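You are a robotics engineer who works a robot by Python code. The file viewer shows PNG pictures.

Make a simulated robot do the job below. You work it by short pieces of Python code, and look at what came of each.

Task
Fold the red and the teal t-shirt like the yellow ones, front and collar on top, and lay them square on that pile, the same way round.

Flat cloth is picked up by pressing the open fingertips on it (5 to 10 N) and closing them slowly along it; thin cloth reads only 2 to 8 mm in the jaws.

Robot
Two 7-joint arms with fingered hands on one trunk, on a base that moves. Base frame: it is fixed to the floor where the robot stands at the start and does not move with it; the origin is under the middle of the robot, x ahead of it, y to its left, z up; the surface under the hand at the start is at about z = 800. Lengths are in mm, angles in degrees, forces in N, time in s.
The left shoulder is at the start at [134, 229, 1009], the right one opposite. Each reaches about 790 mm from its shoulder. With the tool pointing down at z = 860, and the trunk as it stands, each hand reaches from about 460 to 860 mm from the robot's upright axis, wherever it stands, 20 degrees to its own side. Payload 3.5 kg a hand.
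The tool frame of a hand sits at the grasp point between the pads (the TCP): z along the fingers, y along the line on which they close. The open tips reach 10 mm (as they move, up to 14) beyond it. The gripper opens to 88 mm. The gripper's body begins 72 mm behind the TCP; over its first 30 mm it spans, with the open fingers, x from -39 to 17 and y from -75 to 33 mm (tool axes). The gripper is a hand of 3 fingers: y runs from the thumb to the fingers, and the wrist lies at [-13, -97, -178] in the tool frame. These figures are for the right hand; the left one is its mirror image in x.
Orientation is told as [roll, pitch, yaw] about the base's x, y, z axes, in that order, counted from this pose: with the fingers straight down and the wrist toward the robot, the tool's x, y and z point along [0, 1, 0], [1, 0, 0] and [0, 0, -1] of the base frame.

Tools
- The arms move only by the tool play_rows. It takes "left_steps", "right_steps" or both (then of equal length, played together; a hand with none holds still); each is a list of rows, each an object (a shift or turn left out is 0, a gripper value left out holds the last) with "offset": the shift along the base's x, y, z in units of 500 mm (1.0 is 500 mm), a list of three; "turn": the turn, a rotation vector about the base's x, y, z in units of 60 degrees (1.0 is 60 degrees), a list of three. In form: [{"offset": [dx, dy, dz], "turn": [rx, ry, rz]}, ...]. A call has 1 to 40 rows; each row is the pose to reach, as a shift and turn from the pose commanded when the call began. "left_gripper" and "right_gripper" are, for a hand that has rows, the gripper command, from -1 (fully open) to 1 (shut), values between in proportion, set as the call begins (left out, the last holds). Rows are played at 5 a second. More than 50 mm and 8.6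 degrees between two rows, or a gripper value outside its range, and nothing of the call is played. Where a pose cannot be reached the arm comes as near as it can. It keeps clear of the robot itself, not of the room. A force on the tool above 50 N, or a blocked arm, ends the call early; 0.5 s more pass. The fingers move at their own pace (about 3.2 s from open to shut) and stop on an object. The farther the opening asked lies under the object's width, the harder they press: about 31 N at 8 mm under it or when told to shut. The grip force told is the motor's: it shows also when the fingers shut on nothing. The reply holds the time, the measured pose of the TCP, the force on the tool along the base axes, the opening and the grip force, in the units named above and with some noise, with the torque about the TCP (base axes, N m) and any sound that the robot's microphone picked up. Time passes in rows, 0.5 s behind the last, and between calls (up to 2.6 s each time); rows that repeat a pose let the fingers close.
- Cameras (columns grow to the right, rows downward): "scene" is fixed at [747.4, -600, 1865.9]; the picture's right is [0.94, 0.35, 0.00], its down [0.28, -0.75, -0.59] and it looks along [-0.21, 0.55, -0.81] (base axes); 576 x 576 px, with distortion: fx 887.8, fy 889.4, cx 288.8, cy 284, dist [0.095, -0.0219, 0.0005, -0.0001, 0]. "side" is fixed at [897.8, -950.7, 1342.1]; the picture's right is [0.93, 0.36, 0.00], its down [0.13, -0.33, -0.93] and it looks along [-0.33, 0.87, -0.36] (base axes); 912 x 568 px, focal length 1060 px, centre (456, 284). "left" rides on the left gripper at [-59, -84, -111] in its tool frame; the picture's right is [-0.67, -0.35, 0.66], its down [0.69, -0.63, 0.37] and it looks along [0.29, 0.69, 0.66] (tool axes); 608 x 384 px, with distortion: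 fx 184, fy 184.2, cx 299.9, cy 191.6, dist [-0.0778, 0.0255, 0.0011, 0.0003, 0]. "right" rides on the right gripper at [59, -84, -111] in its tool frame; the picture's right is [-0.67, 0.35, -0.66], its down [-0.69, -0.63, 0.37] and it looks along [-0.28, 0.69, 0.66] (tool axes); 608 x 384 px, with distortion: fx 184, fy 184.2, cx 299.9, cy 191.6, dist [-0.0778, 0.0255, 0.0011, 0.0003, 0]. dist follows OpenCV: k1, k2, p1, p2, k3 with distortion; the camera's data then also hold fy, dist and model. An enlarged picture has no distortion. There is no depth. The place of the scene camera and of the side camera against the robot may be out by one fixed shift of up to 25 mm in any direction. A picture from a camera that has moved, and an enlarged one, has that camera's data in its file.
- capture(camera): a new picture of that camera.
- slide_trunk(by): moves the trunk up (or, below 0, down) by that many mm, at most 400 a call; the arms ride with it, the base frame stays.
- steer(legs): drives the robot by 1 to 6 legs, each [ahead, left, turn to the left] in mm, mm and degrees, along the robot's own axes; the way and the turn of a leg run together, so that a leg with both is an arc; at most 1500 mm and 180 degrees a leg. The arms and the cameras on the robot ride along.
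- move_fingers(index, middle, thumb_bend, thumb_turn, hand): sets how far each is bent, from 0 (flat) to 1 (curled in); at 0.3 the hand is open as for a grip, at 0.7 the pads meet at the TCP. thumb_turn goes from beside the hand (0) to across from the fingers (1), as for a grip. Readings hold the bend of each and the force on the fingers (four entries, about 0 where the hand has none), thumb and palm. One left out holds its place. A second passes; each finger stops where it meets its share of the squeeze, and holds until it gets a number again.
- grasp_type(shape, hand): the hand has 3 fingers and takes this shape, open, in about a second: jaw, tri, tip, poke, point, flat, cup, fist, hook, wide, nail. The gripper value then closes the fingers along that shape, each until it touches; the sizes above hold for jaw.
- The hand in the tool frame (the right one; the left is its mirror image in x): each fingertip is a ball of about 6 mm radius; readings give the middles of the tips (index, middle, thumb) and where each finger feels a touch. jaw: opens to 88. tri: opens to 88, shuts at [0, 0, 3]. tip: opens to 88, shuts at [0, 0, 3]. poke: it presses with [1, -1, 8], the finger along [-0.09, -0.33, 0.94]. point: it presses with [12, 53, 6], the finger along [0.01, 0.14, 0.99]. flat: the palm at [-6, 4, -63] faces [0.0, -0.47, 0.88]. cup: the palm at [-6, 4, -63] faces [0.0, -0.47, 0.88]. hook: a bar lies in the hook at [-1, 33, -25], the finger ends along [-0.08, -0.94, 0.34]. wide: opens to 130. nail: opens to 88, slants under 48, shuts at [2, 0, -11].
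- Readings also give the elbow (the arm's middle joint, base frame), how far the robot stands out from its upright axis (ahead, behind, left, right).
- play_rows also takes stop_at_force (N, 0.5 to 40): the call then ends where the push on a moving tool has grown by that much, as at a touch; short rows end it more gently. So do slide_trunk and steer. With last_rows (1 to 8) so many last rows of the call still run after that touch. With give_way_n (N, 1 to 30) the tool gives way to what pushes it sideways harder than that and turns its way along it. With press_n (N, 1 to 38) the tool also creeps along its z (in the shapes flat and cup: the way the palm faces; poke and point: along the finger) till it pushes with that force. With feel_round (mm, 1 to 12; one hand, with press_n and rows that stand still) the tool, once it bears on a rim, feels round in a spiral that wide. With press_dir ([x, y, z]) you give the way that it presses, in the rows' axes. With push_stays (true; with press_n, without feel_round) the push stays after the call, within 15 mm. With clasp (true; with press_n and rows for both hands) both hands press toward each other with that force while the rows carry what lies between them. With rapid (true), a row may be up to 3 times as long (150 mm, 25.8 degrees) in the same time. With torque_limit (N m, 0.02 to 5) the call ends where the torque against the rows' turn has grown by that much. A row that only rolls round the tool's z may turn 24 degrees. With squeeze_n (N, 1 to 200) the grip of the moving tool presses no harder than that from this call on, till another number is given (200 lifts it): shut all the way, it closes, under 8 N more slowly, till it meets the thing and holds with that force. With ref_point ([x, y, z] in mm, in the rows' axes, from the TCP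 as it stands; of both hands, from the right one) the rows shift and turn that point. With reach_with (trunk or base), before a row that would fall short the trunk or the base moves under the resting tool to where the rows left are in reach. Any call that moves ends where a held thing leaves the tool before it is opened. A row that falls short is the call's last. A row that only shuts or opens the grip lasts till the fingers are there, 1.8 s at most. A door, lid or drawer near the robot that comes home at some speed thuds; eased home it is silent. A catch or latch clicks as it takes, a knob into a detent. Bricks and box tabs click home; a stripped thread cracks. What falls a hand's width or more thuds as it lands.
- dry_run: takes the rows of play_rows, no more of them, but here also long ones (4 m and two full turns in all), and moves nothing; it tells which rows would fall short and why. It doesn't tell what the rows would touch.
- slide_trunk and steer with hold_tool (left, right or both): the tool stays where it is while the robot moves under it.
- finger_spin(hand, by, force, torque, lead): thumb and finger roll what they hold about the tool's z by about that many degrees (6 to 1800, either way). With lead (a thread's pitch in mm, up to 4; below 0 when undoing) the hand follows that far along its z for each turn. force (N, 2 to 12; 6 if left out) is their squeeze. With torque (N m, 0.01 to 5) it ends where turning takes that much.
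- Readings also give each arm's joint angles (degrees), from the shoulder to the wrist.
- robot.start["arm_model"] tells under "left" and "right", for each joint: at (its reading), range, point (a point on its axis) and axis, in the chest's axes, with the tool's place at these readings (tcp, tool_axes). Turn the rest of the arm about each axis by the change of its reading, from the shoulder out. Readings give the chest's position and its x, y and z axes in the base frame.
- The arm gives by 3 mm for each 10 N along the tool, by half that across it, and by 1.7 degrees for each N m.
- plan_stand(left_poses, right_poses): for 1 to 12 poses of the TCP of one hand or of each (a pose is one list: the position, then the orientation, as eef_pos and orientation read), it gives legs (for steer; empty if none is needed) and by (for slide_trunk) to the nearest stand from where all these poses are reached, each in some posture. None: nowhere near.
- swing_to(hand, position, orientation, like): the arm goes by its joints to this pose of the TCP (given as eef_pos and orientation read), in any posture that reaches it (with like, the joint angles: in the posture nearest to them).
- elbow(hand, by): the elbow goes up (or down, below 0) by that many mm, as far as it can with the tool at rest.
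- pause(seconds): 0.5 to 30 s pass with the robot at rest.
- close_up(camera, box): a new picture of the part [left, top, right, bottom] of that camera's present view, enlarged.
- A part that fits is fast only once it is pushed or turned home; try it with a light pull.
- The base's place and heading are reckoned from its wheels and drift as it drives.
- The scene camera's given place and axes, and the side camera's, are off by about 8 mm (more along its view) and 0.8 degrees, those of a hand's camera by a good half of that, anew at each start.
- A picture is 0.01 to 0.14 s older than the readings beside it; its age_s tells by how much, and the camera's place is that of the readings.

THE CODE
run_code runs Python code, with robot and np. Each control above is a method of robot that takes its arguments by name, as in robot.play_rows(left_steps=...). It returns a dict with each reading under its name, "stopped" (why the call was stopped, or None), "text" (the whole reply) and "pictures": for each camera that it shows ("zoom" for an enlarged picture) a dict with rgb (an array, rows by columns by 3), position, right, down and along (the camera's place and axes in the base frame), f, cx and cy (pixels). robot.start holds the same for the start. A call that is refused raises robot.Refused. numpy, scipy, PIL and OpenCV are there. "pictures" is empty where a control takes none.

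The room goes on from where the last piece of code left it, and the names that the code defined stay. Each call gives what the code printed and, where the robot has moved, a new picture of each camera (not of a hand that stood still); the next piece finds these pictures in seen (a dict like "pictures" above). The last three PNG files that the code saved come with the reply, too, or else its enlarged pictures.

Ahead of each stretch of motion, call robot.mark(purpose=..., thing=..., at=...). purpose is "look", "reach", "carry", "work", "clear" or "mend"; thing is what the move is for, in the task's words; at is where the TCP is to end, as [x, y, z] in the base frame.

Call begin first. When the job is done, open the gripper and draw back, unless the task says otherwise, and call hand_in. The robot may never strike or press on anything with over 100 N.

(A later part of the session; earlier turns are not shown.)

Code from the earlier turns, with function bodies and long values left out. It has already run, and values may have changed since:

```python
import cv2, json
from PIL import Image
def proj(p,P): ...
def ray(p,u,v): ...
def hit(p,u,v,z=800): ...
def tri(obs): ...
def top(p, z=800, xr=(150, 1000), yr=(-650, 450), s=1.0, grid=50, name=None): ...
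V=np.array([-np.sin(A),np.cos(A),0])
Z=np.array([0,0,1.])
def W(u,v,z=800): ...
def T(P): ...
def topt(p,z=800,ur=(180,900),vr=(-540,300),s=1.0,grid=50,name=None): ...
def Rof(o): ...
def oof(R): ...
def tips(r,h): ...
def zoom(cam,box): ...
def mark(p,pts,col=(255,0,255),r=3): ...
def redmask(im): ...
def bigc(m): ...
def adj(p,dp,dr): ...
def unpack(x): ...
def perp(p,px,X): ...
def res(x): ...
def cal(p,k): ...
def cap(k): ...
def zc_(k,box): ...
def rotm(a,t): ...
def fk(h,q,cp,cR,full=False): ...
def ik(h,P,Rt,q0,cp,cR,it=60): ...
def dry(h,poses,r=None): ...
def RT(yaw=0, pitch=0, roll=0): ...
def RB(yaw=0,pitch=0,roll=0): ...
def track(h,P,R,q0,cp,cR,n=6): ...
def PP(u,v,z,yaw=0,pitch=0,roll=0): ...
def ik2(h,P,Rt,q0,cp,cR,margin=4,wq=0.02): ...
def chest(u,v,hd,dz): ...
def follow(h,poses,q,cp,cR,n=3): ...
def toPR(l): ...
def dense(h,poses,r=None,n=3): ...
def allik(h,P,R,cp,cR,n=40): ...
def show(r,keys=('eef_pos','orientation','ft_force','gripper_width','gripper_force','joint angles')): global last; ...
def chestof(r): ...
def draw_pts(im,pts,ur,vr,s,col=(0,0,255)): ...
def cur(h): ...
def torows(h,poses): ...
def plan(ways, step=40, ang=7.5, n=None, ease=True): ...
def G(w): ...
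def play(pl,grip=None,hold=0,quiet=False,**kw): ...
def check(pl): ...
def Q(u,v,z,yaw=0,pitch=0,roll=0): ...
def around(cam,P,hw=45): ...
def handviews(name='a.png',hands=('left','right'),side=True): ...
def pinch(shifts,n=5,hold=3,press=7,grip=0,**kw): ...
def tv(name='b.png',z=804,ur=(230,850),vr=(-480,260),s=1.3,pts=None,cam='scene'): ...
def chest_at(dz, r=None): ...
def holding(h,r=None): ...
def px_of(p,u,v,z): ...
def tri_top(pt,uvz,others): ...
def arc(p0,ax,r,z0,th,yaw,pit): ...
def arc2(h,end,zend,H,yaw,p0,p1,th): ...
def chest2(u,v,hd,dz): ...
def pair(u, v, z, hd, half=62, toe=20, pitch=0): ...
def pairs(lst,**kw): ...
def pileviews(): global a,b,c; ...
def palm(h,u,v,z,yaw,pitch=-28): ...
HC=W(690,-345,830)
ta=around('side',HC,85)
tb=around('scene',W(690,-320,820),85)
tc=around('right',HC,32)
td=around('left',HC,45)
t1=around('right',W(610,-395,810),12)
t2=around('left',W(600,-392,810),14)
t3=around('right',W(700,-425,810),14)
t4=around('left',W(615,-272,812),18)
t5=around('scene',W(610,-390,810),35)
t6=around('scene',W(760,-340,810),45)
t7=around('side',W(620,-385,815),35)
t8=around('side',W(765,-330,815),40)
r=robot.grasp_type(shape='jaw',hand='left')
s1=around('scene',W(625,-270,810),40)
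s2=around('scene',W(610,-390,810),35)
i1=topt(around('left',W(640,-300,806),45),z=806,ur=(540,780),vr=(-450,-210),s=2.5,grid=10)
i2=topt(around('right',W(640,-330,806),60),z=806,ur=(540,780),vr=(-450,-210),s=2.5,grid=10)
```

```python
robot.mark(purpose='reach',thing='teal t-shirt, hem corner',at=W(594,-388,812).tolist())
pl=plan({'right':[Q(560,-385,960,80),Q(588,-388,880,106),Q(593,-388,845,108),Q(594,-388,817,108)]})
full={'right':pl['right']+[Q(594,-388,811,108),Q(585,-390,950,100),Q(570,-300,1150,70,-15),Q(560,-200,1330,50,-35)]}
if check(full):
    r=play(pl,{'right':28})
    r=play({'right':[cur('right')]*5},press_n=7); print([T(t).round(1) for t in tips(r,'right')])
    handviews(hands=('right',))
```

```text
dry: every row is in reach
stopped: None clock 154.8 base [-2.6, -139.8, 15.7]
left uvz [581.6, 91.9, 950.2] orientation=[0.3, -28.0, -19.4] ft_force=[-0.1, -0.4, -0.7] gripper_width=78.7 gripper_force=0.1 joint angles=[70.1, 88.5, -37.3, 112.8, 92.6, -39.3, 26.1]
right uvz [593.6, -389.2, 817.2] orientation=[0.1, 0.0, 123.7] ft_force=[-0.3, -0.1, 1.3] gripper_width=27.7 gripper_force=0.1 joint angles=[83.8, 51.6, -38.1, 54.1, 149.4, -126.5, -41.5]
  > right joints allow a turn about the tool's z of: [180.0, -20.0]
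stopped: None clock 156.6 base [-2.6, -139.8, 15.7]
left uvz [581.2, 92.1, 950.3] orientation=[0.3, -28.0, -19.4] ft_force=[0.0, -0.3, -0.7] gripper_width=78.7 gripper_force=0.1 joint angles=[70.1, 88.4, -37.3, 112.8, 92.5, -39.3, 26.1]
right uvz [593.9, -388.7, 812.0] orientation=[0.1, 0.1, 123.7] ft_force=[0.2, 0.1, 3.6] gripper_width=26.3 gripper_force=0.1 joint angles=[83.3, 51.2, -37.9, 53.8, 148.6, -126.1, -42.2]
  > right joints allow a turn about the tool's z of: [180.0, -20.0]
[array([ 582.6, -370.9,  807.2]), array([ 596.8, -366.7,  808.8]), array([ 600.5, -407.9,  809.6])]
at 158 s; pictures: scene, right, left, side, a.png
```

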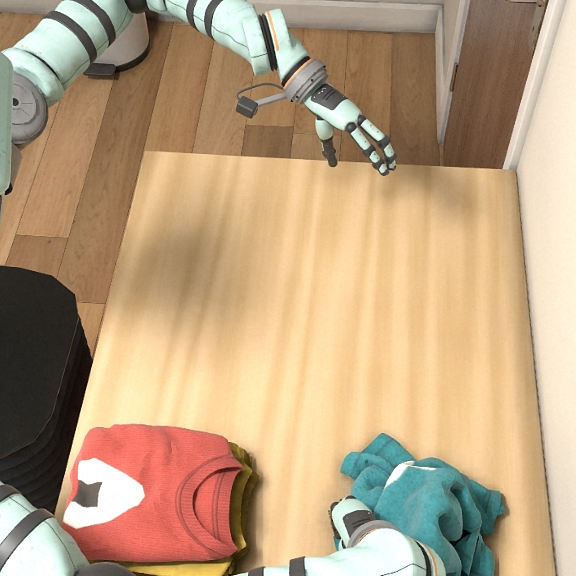

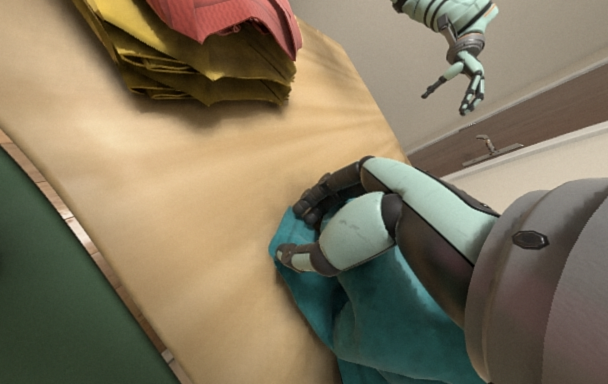

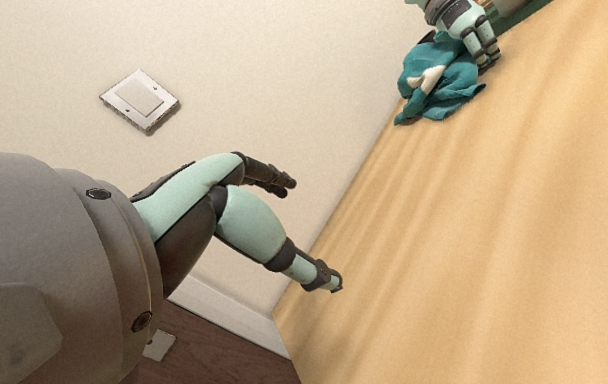

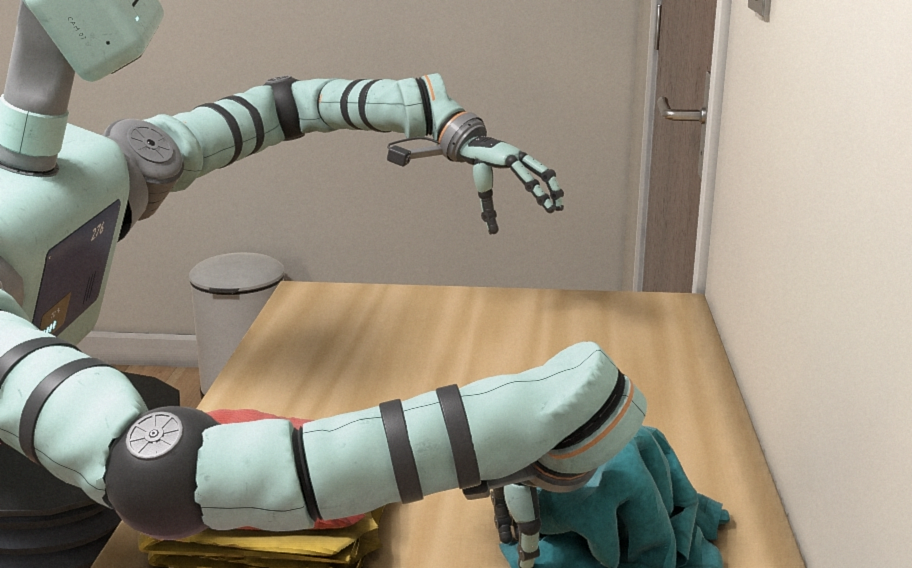

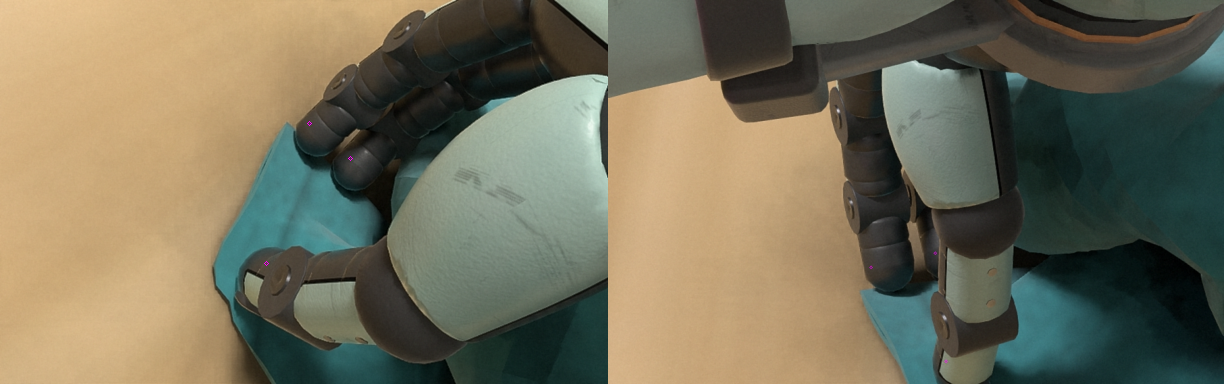

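```python
d=Rof(last['right_orientation'])[:,1]
r=pinch({'right':-4*d},n=5,hold=3,press=8); print(holding('right'))
if holding('right')>7.5:
    robot.mark(purpose='work',thing='teal t-shirt, lift to hang out',at=W(570,-170,1330).tolist())
    pl=plan({'right':[Q(592,-385,900,104),Q(610,-330,1050,90,-8),Q(600,-240,1220,65,-22),Q(570,-170,1330,50,-35)]},step=30)
    if check(pl): r=play(pl)
print(holding('right'))
```

```text
stopped: None clock 163.6 base [-2.6, -139.8, 15.7]
left uvz [581.1, 92.5, 950.4] orientation=[0.3, -28.1, -19.4] ft_force=[-0.1, -0.1, -0.7] gripper_width=78.7 gripper_force=0.1 joint angles=[70.2, 88.3, -37.3, 112.7, 92.6, -39.3, 26.0]
right uvz [594.4, -391.6, 810.6] orientation=[0.0, 0.0, 123.7] ft_force=[-2.0, 1.8, 8.2] gripper_width=0.0 gripper_force=31.1 joint angles=[83.3, 51.1, -37.8, 52.9, 148.5, -126.4, -42.9]
  > right joints allow a turn about the tool's z of: [180.0, -20.0]
right [0.1, 0.0, 0.1, 0.0, 0.0, 0.0] [[4.9, -1.9, 2.2], [-8.8, 0.2, 3.2], [-0.9, -8.2, 1.8]]
7.3
7.3
at 164 s; pictures: scene, right, side
```

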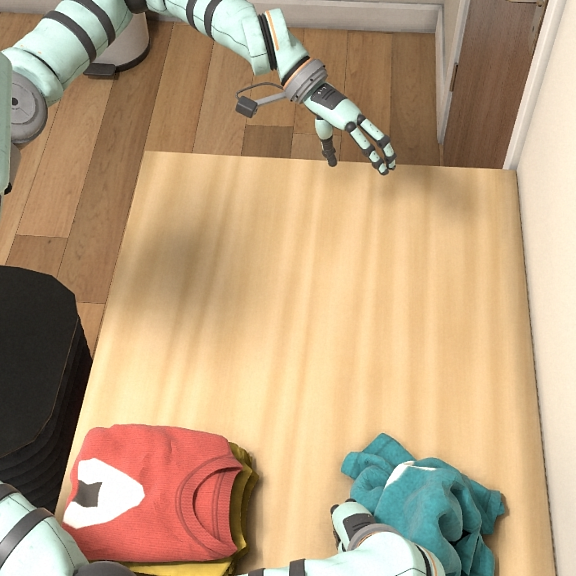

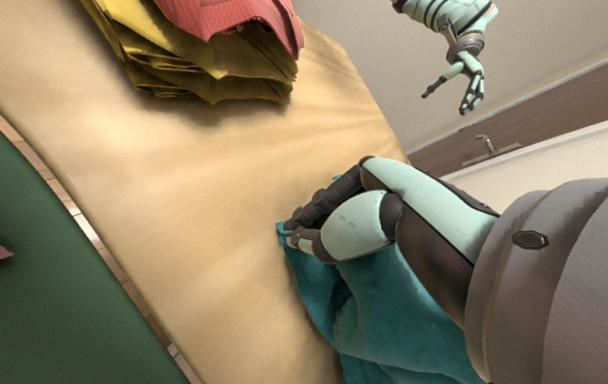

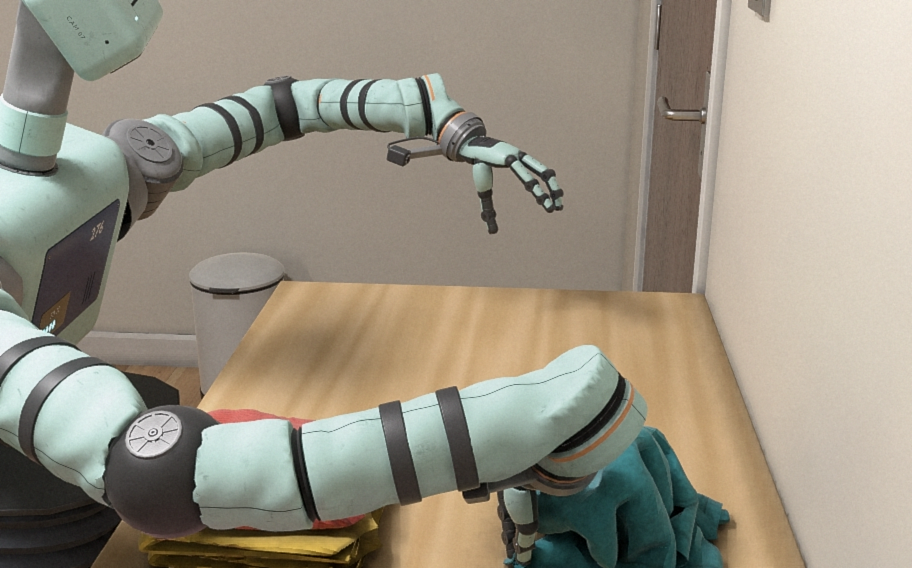

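```python
handviews(hands=('right',)); z=around('right',cur('right')[0],32); Image.fromarray(z['rgb']).save('b.png'); print(last['right_fingertips'])
```

```text
[[4.9, -1.9, 2.2], [-8.8, 0.2, 3.2], [-0.9, -8.2, 1.8]]
at 168 s; pictures: a.png, b.png
```

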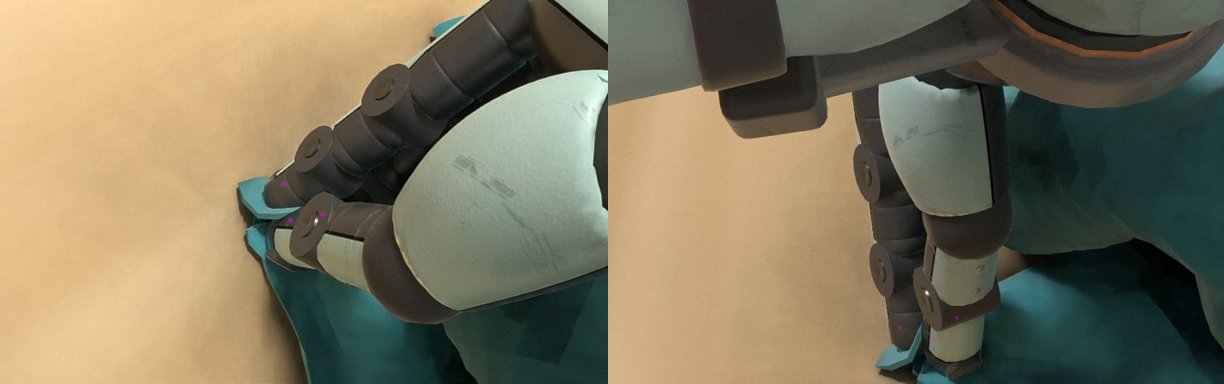

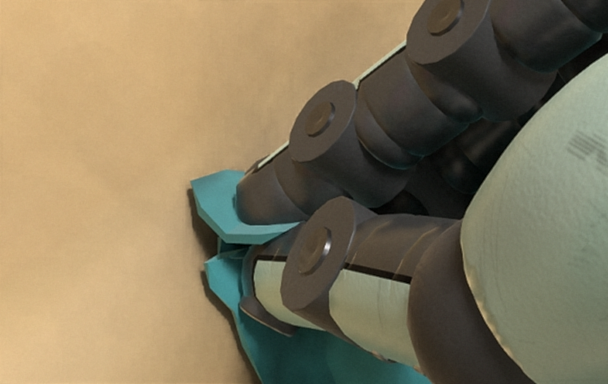

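```python
robot.mark(purpose='work',thing='teal t-shirt, lift to hang out',at=W(570,-170,1330).tolist())
pl=plan({'right':[Q(596,-388,900,104),Q(620,-330,1040,90,-8)]},step=25)
if check(pl): r=play(pl)
print(holding('right'))
if holding('right')>5.5:
    pl=plan({'right':[Q(605,-250,1200,68,-20),Q(570,-170,1330,50,-35)]},step=25)
    if check(pl): r=play(pl)
    print(holding('right'))
```

```text
dry: every row is in reach
stopped: None clock 171.5 base [-2.6, -139.9, 15.7]
left uvz [581.9, 92.0, 950.5] orientation=[0.3, -28.0, -19.4] ft_force=[-0.3, -0.7, -0.8] gripper_width=78.7 gripper_force=0.2 joint angles=[70.2, 88.4, -37.3, 112.8, 92.6, -39.4, 26.1]
right uvz [620.8, -330.8, 1037.2] orientation=[0.2, -8.1, 105.8] ft_force=[-0.5, 0.0, 1.0] gripper_width=0.0 gripper_force=30.8 joint angles=[110.2, 47.5, -35.0, 37.5, 156.2, -133.6, -12.9]
  > right joints allow a turn about the tool's z of: [180.0, 0.0]
7.3
dry: every row is in reach
stopped: None clock 175.7 base [-2.6, -139.9, 15.7]
left uvz [581.9, 92.3, 950.5] orientation=[0.3, -28.0, -19.4] ft_force=[-0.2, -0.5, -0.8] gripper_width=78.7 gripper_force=0.1 joint angles=[70.2, 88.3, -37.3, 112.7, 92.6, -39.4, 26.0]
right uvz [569.2, -169.9, 1329.6] orientation=[-0.3, -35.1, 65.8] ft_force=[2.4, -1.2, 2.2] gripper_width=0.0 gripper_force=31.2 joint angles=[135.5, 46.3, -37.7, 56.0, 116.2, -87.0, 26.9]
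  > right joints allow a turn about the tool's z of: [90.0, -30.0]
7.3
at 176 s; pictures: scene, right, side
```

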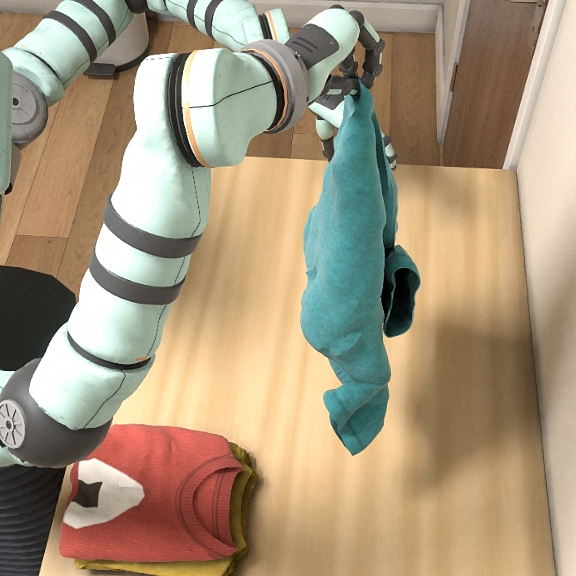

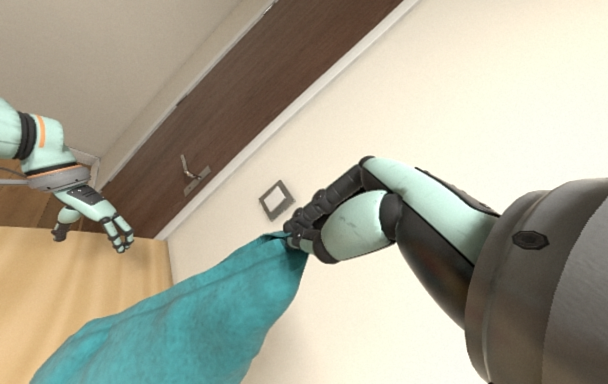

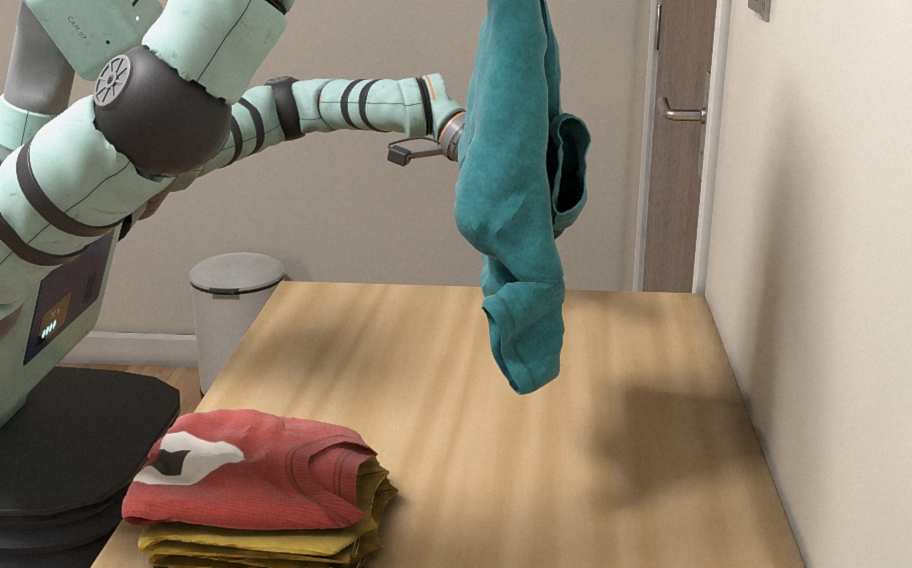

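```python
HC=W(570,-170,1080)
ha=zc_('side',[250,0,800,343]); hb=zc_('scene',[190,70,520,400]); hc=cap('left')
Image.fromarray(ha['rgb']).save('a.png'); Image.fromarray(cv2.resize(hb['rgb'],None,fx=1.6,fy=1.6,interpolation=cv2.INTER_CUBIC)).save('b.png'); Image.fromarray(hc['rgb']).save('c.png')
print(proj(hc,HC))
```

```text
[352.27330237 -54.67656415]
at 180 s; pictures: a.png, b.png, c.png
```

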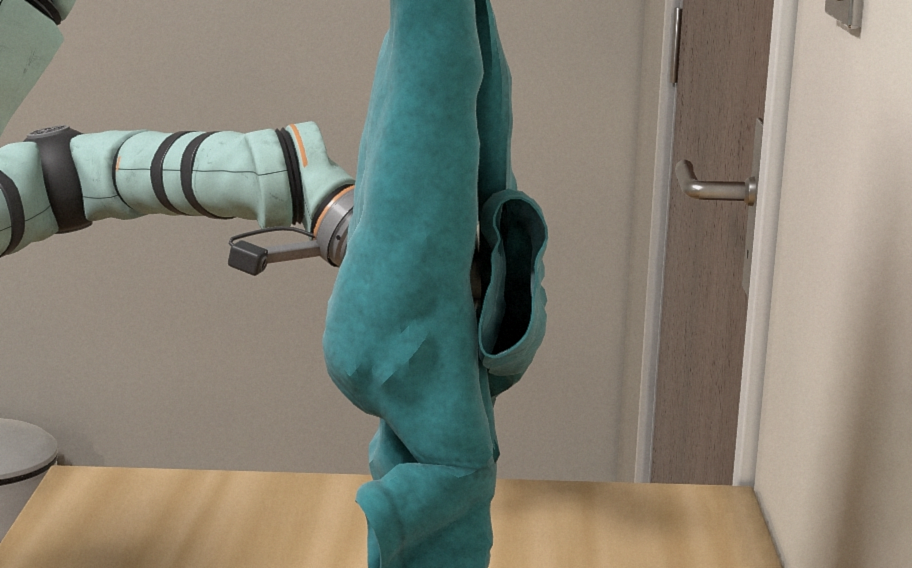

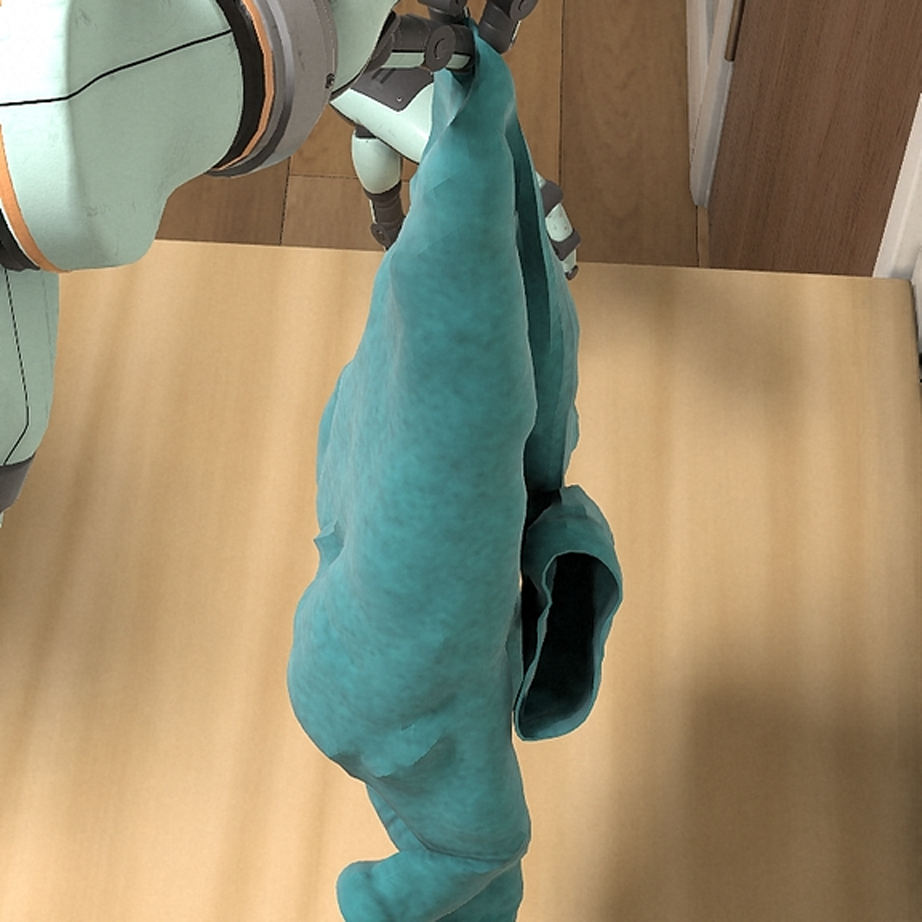

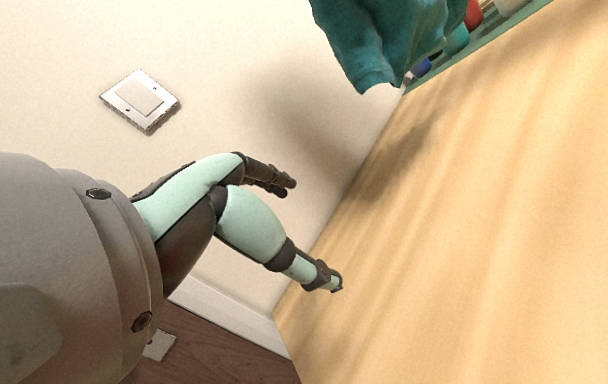

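```python
robot.mark(purpose='reach',thing='teal t-shirt, second hem corner',at=W(560,-110,1050).tolist())
pl=plan({'left':[Q(555,60,1030,-45,-30),Q(535,30,1085,-55,-32)]},step=30)
if check(pl): r=play(pl,{'left':45})
hc=cap('left'); print(proj(hc,HC))
hz=around('left',HC,110); Image.fromarray(cv2.resize(hz['rgb'],None,fx=1.8,fy=1.8,interpolation=cv2.INTER_CUBIC)).save('c.png')
```

```text
dry: every row is in reach
stopped: None clock 181.9 base [-2.6, -139.9, 15.7]
left uvz [535.3, 29.6, 1085.0] orientation=[0.0, -31.8, -39.0] ft_force=[0.5, -0.1, -1.3] gripper_width=43.1 gripper_force=0.0 joint angles=[86.1, 82.4, -29.8, 106.0, 126.6, -58.4, 10.0]
right uvz [569.5, -170.8, 1329.7] orientation=[-0.3, -35.1, 65.8] ft_force=[2.5, -0.8, 1.6] gripper_width=0.0 gripper_force=31.4 joint angles=[135.5, 46.3, -37.7, 55.8, 116.3, -87.1, 26.8]
  > left joints allow a turn about the tool's z of: [60.0, -150.0]
[345.54403905 136.06882251]
at 182 s; pictures: scene, left, side, c.png
```

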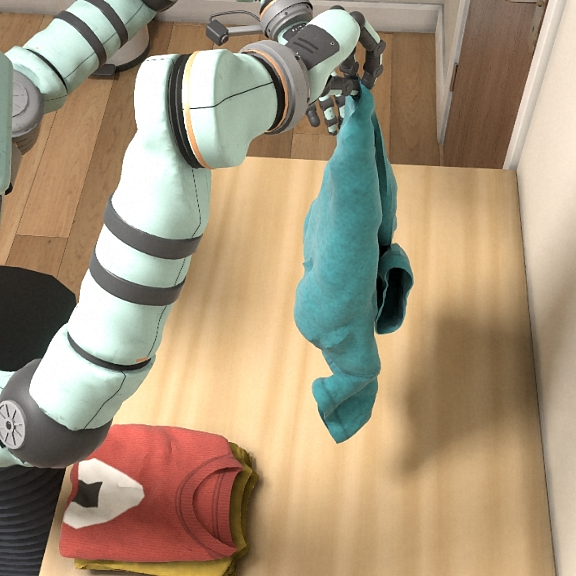

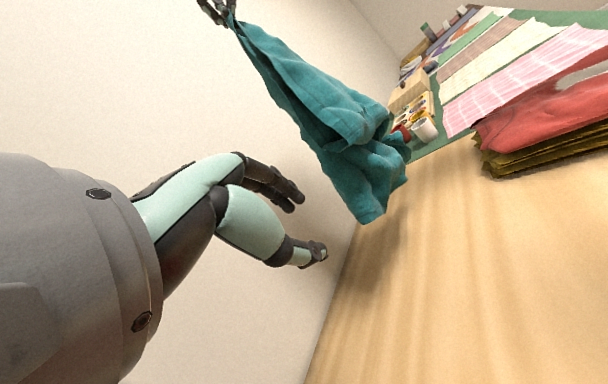

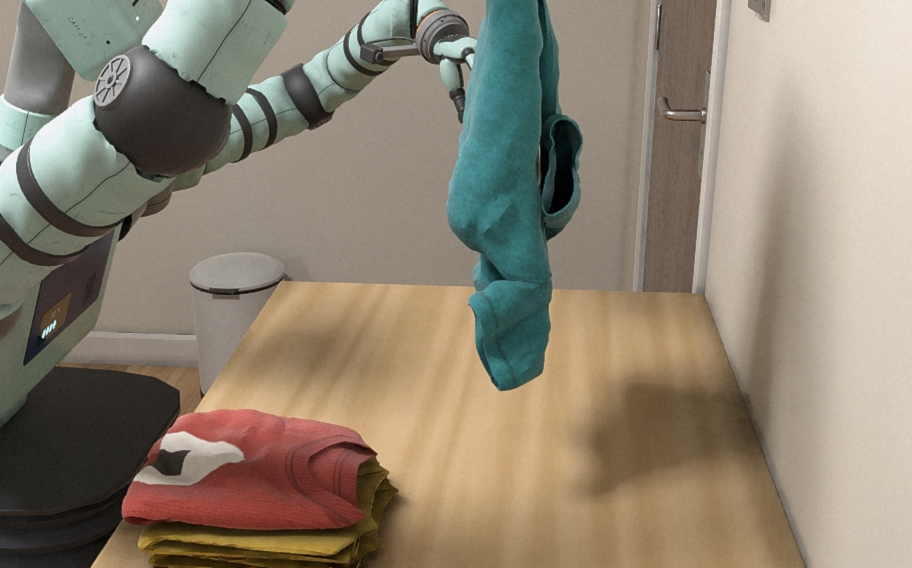

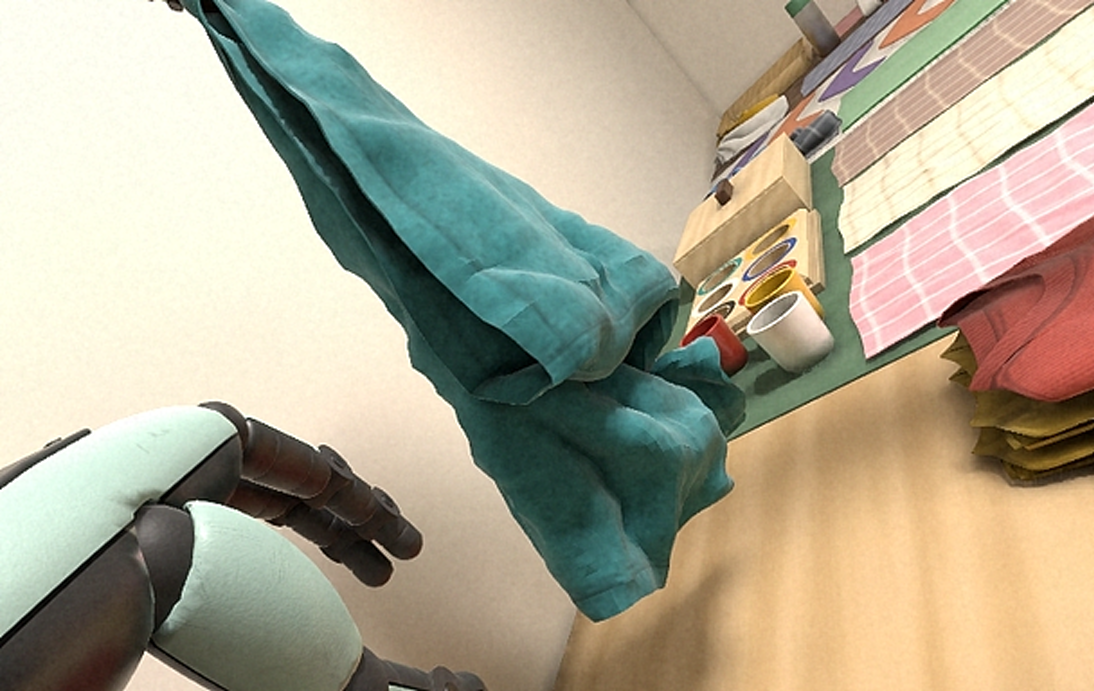

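```python
def upright(p,target,f=1100,size=(800,1000),up=np.array([0,0,1.])):
    al=np.asarray(target,float)-p['position']; al/=np.linalg.norm(al); rt=np.cross(al,up); rt/=np.linalg.norm(rt); dn=np.cross(al,rt)
    w,h=size; X,Y=np.meshgrid((np.arange(w)-w/2)/f,(np.arange(h)-h/2)/f)
    uv=proj(p,p['position']+100*(al+X[...,None]*rt+Y[...,None]*dn)).astype(np.float32)
    return {'position':p['position'],'right':rt,'down':dn,'along':al,'f':f,'cx':w/2,'cy':h/2,'rgb':cv2.remap(np.ascontiguousarray(p['rgb']),uv[...,0],uv[...,1],cv2.INTER_CUBIC)}
def bright(im,g=0.7): return (255*(im/255.)**g).astype(np.uint8)
h1=upright(around('left',W(565,-150,1090),115),W(565,-150,1100),f=650,size=(600,1000))
h2=upright(around('left',W(550,-130,1080),42),W(550,-130,1080),f=1500,size=(700,1000))
Image.fromarray(bright(np.hstack([h1['rgb'],h2['rgb']]))).save('a.png')
print(T(h1['position']))
```

```text
[ 411.09977438  101.85629832 1134.6       ]
at 182 s; pictures: a.png
```

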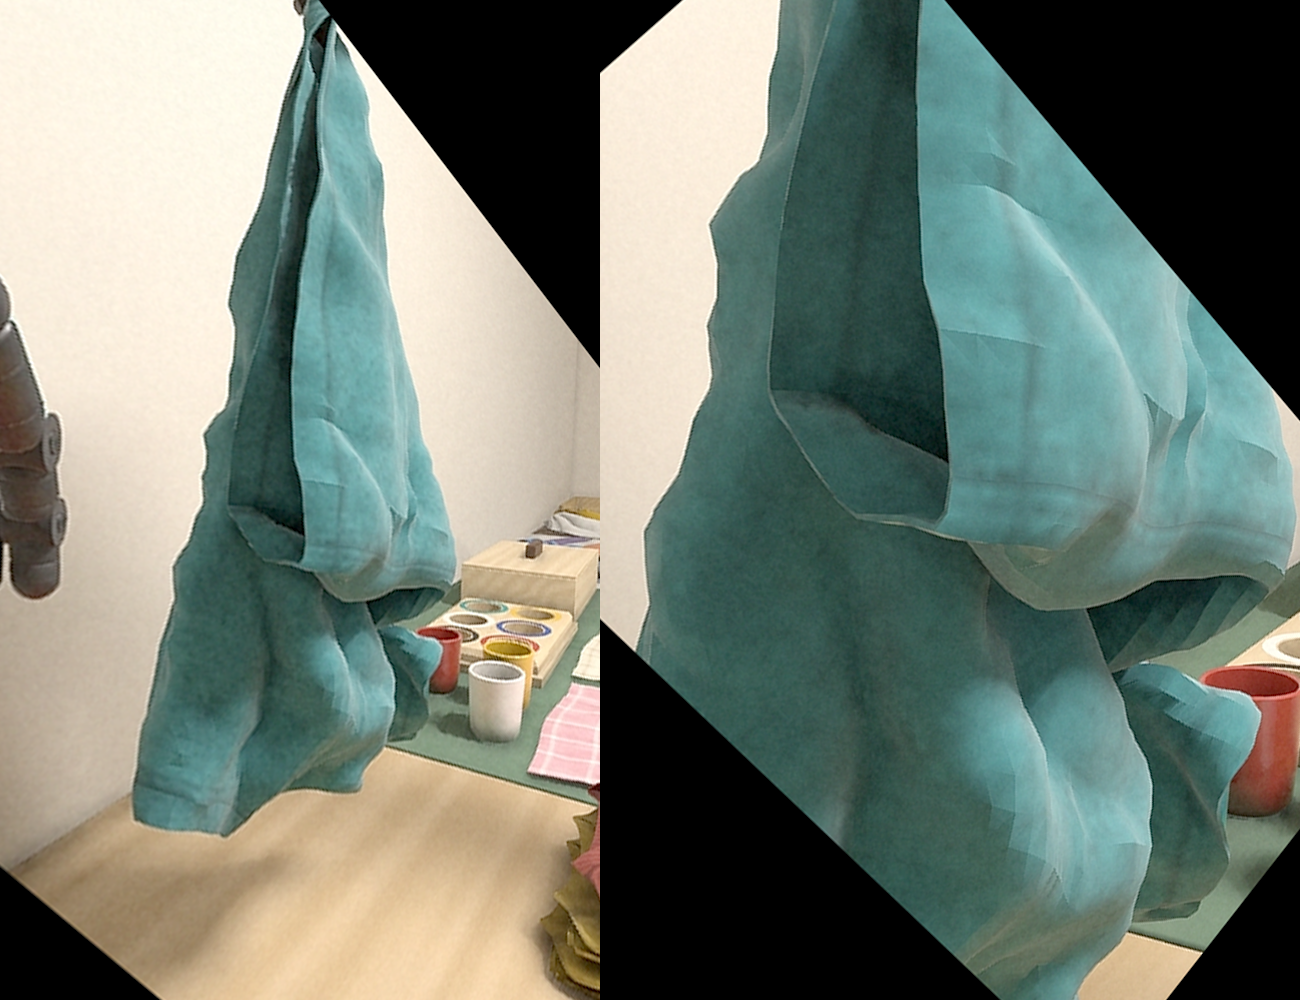

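```python
pl=plan({'left':[Q(535,20,1095,-25,-15,-30),Q(535,-10,1105,0,0,-60)]},step=30)
full={'left':pl['left']+[Q(545,-120,1085,0,0,-60),Q(555,-60,1200,0,-10,-45),Q(560,60,1320,-15,-25,-10)]}
if check(full): r=play(pl,{'left':66})
h3=upright(around('left',W(545,-120,1085),70),W(545,-120,1085),f=1000,size=(700,1000))
Image.fromarray(bright(np.hstack([h2['rgb'],h3['rgb']]))).save('a.png'); print(T(h3['position']))
```

```text
dry: every row is in reach
stopped: None clock 184.4 base [-2.6, -139.8, 15.7]
left uvz [534.8, -10.0, 1104.9] orientation=[-60.0, -0.3, 15.9] ft_force=[1.0, -3.5, -4.1] gripper_width=67.8 gripper_force=0.0 joint angles=[101.8, 86.5, -50.5, 109.9, 118.0, -49.6, 89.9]
right uvz [569.3, -170.7, 1329.9] orientation=[-0.3, -35.1, 65.8] ft_force=[2.9, -0.5, 2.5] gripper_width=0.0 gripper_force=31.1 joint angles=[136.5, 47.0, -40.0, 55.6, 117.7, -85.9, 26.2]
  > left joints allow a turn about the tool's z of: [120.0, -80.0]
[ 448.67108905   56.28946483 1210.9       ]
at 184 s; pictures: scene, left, side, a.png
```

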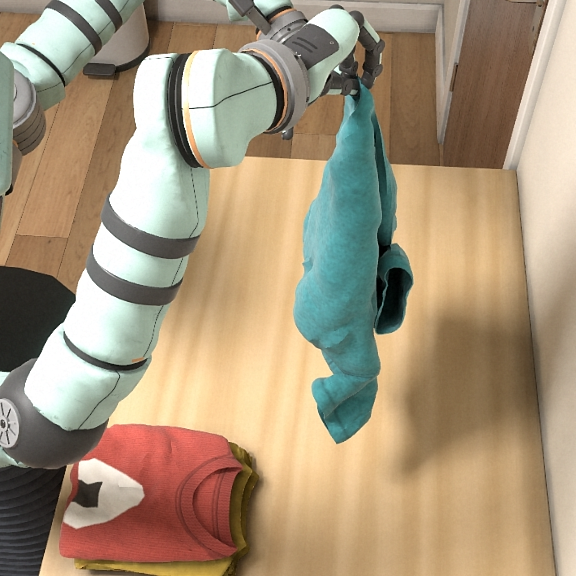

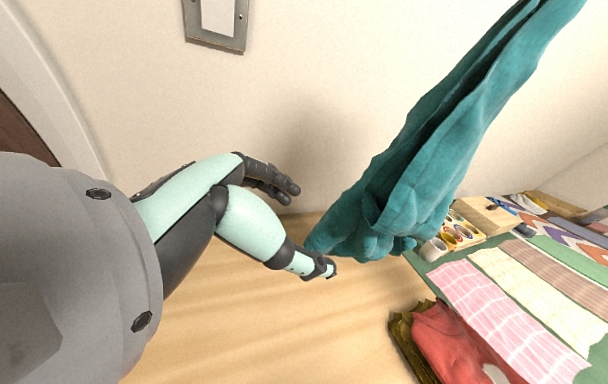

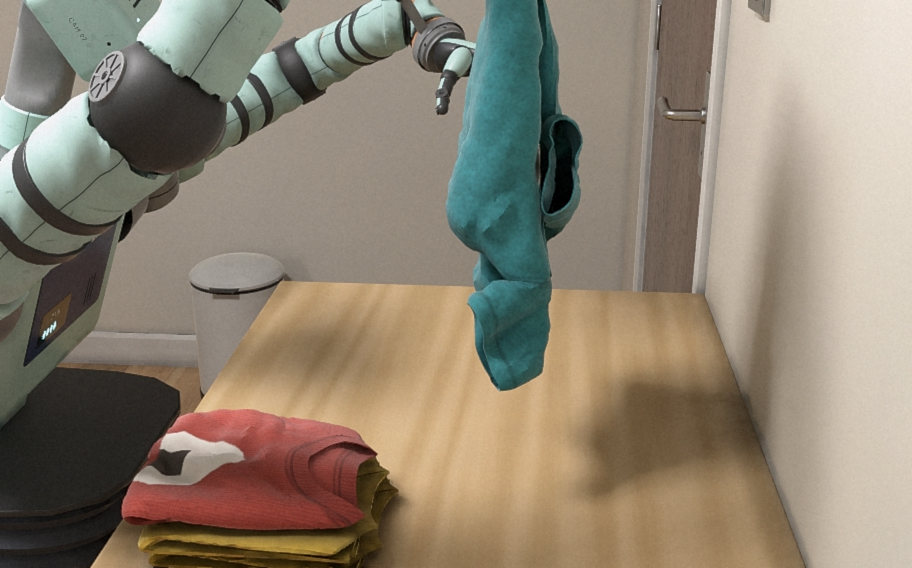

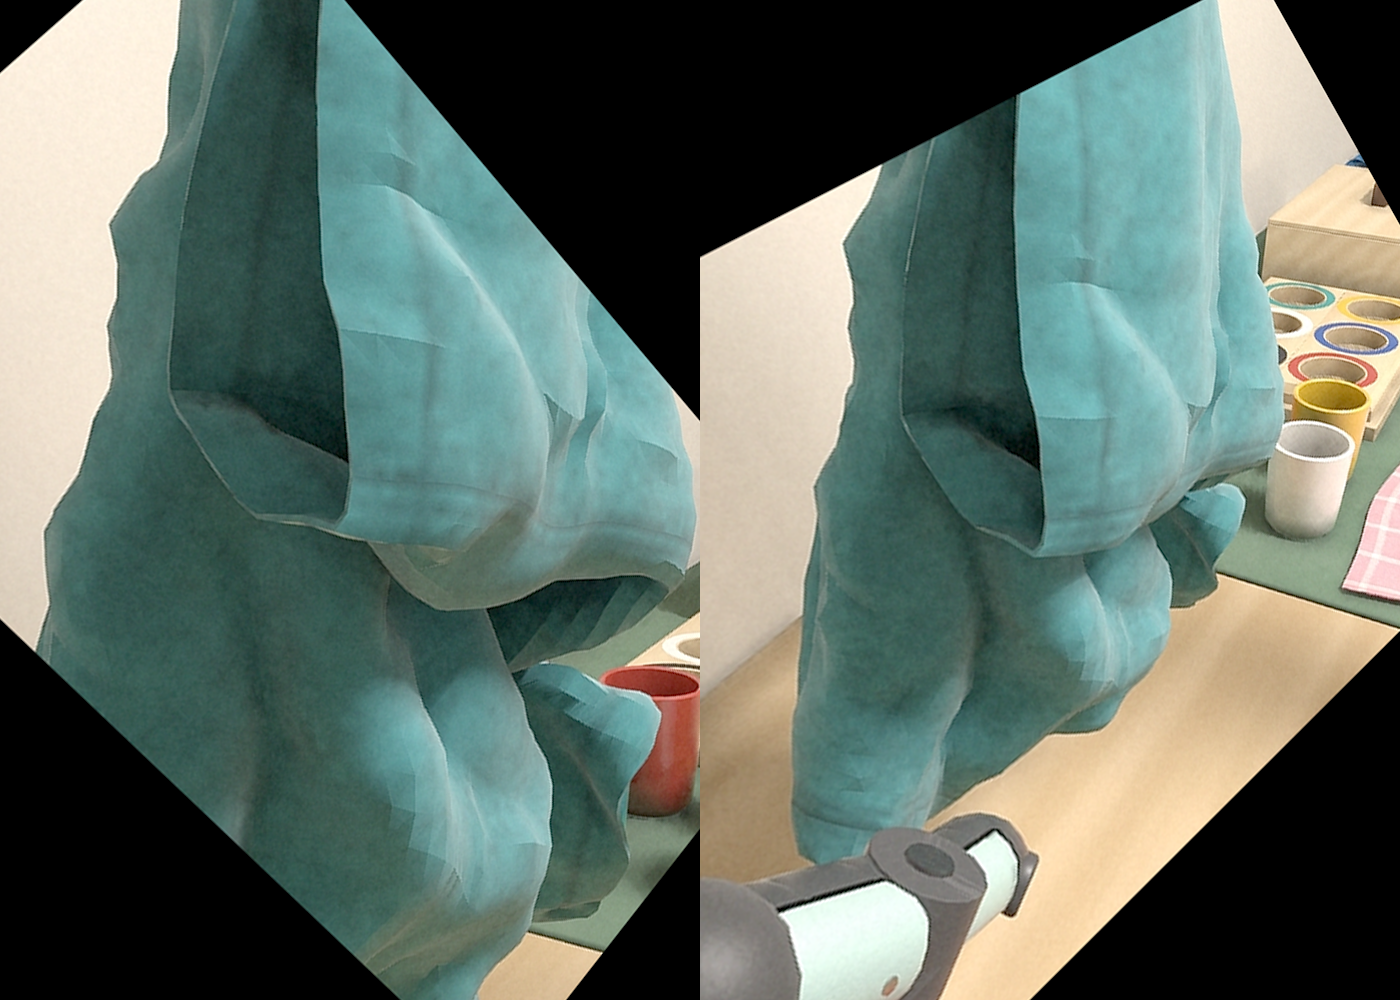

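```python
for nm,(p,q) in {'seam@hem':((349,497),(1044,524)),'bottom':((338,527),(1038,553)),'bot2':((257,516),(978,527)),'far kink':((171,391),(903,417)),'crease':((341,329),(1036,417)),'seam mid':((535,508),(1158,503)),'band x seam':((425,490),(1103,515))}.items():
    X,e=tri([(h2,*p),(h3,q[0]-700,q[1])]); print(nm,T(X).round(),e)
```

```text
seam@hem [ 541. -112. 1085.] [1.2, 1.2]
bottom [ 539. -106. 1081.] [1.1, 1.1]
bot2 [ 557. -109. 1080.] [0.9, 0.9]
far kink [ 582. -117. 1099.] [1.4, 1.4]
crease [ 541. -109. 1113.] [1.4, 1.4]
seam mid [ 522. -142. 1079.] [3.7, 3.7]
band x seam [ 530. -120. 1085.] [0.9, 0.9]
at 184 s; pictures: none, as the robot has not moved
```

```python
pl=plan({'left':[Q(549,-75,1112,0,0,-60),Q(549,-129,1094,0,0,-60)]},step=20)
if check(pl): r=play(pl)
z=mark(around('left',cur('left')[0],75),tips(r,'left')); Image.fromarray(bright(cv2.resize(z,None,fx=1.6,fy=1.6,interpolation=cv2.INTER_CUBIC))).save('a.png')
```

```text
dry: every row is in reach
stopped: None clock 186.3 base [-2.6, -139.8, 15.7]
left uvz [548.9, -129.7, 1093.8] orientation=[-59.8, 0.2, 15.8] ft_force=[1.2, -2.1, -3.1] gripper_width=67.8 gripper_force=0.0 joint angles=[111.1, 67.3, -58.1, 107.5, 95.5, -52.3, 113.7]
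right uvz [569.5, -171.4, 1329.8] orientation=[-0.3, -35.1, 65.8] ft_force=[3.3, -0.5, 3.0] gripper_width=0.0 gripper_force=31.0 joint angles=[136.5, 47.0, -40.0, 55.7, 117.7, -86.0, 26.3]
  > left joints allow a turn about the tool's z of: [140.0, -80.0]
at 187 s; pictures: scene, left, side, a.png
```

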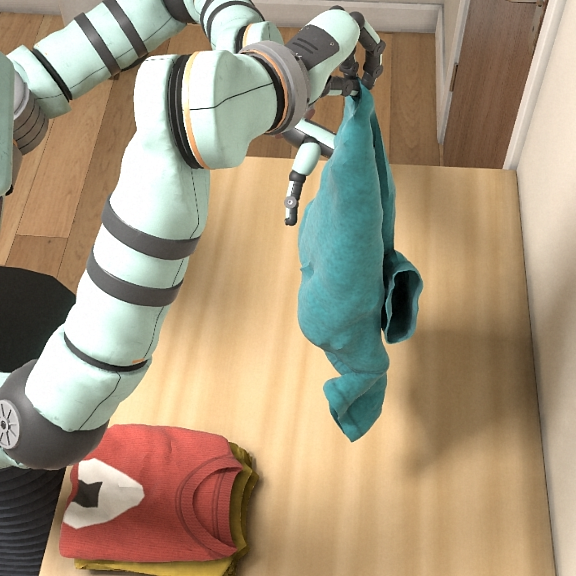

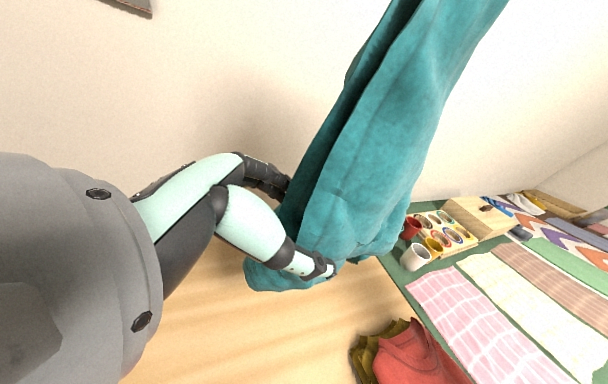

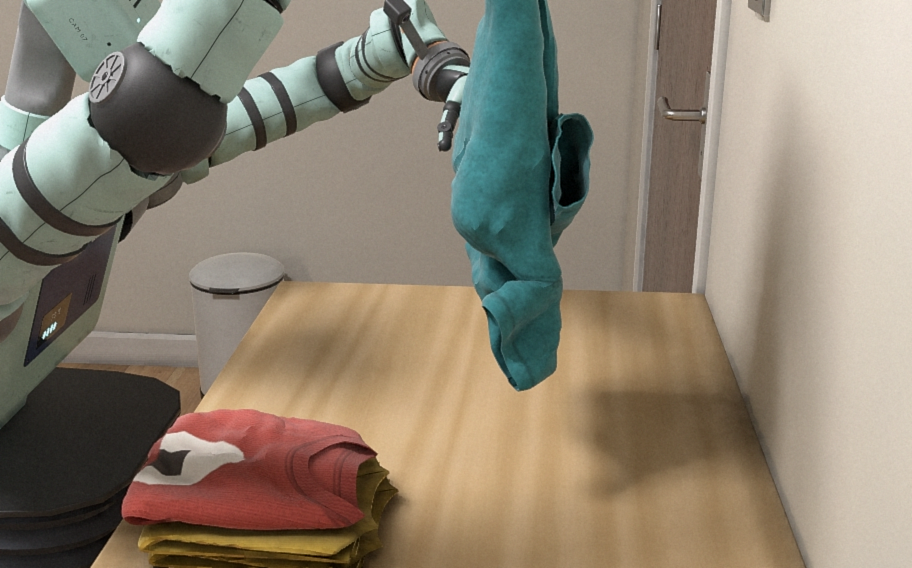

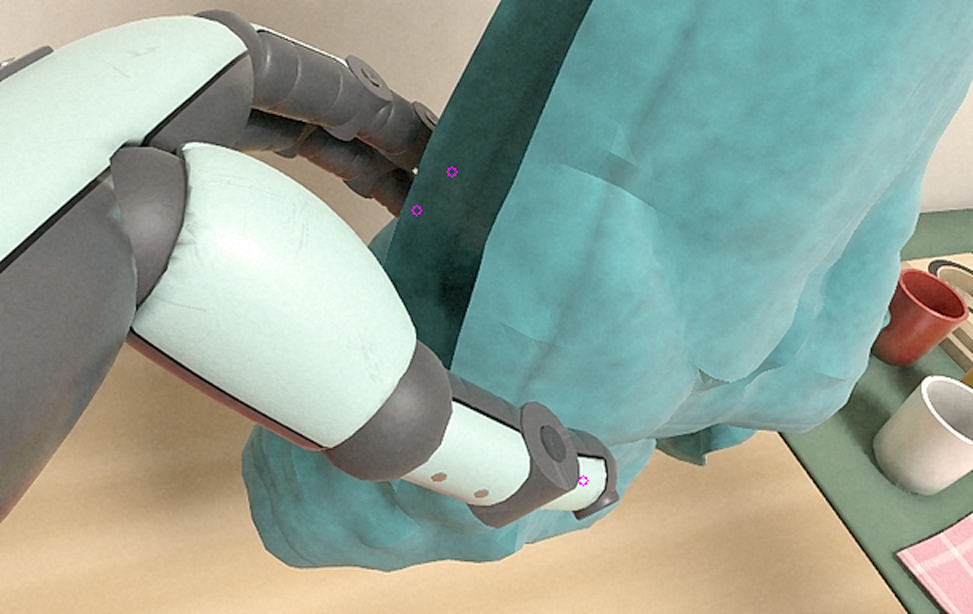

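```python
P,R=cur('left')
r=play({'left':[(P+(-4*V-2*Z)*min(1,(i+1)/10),R) for i in range(14)]},{'left':0}); print(holding('left'),r['left_fingertips'])
z=mark(around('left',cur('left')[0],60),tips(r,'left')); Image.fromarray(bright(cv2.resize(z,None,fx=1.6,fy=1.6,interpolation=cv2.INTER_CUBIC))).save('a.png')
```

```text
stopped: None clock 193.5 base [-2.6, -139.9, 15.7]
left uvz [549.5, -133.0, 1091.8] orientation=[-59.9, 0.1, 15.8] ft_force=[1.3, -2.2, -3.4] gripper_width=0.0 gripper_force=30.9 joint angles=[111.0, 66.7, -58.3, 107.4, 94.7, -52.2, 114.3]
right uvz [569.5, -171.3, 1329.8] orientation=[-0.3, -35.1, 65.8] ft_force=[3.3, -0.5, 3.0] gripper_width=0.0 gripper_force=30.5 joint angles=[136.5, 47.0, -40.0, 55.7, 117.7, -85.9, 26.3]
  > left joints allow a turn about the tool's z of: [30.0, -80.0]
-2.0 [[-5.6, -1.9, 1.8], [10.4, -1.5, 3.6], [1.6, 0.3, 0.9]]
at 194 s; pictures: scene, left, side, a.png
```

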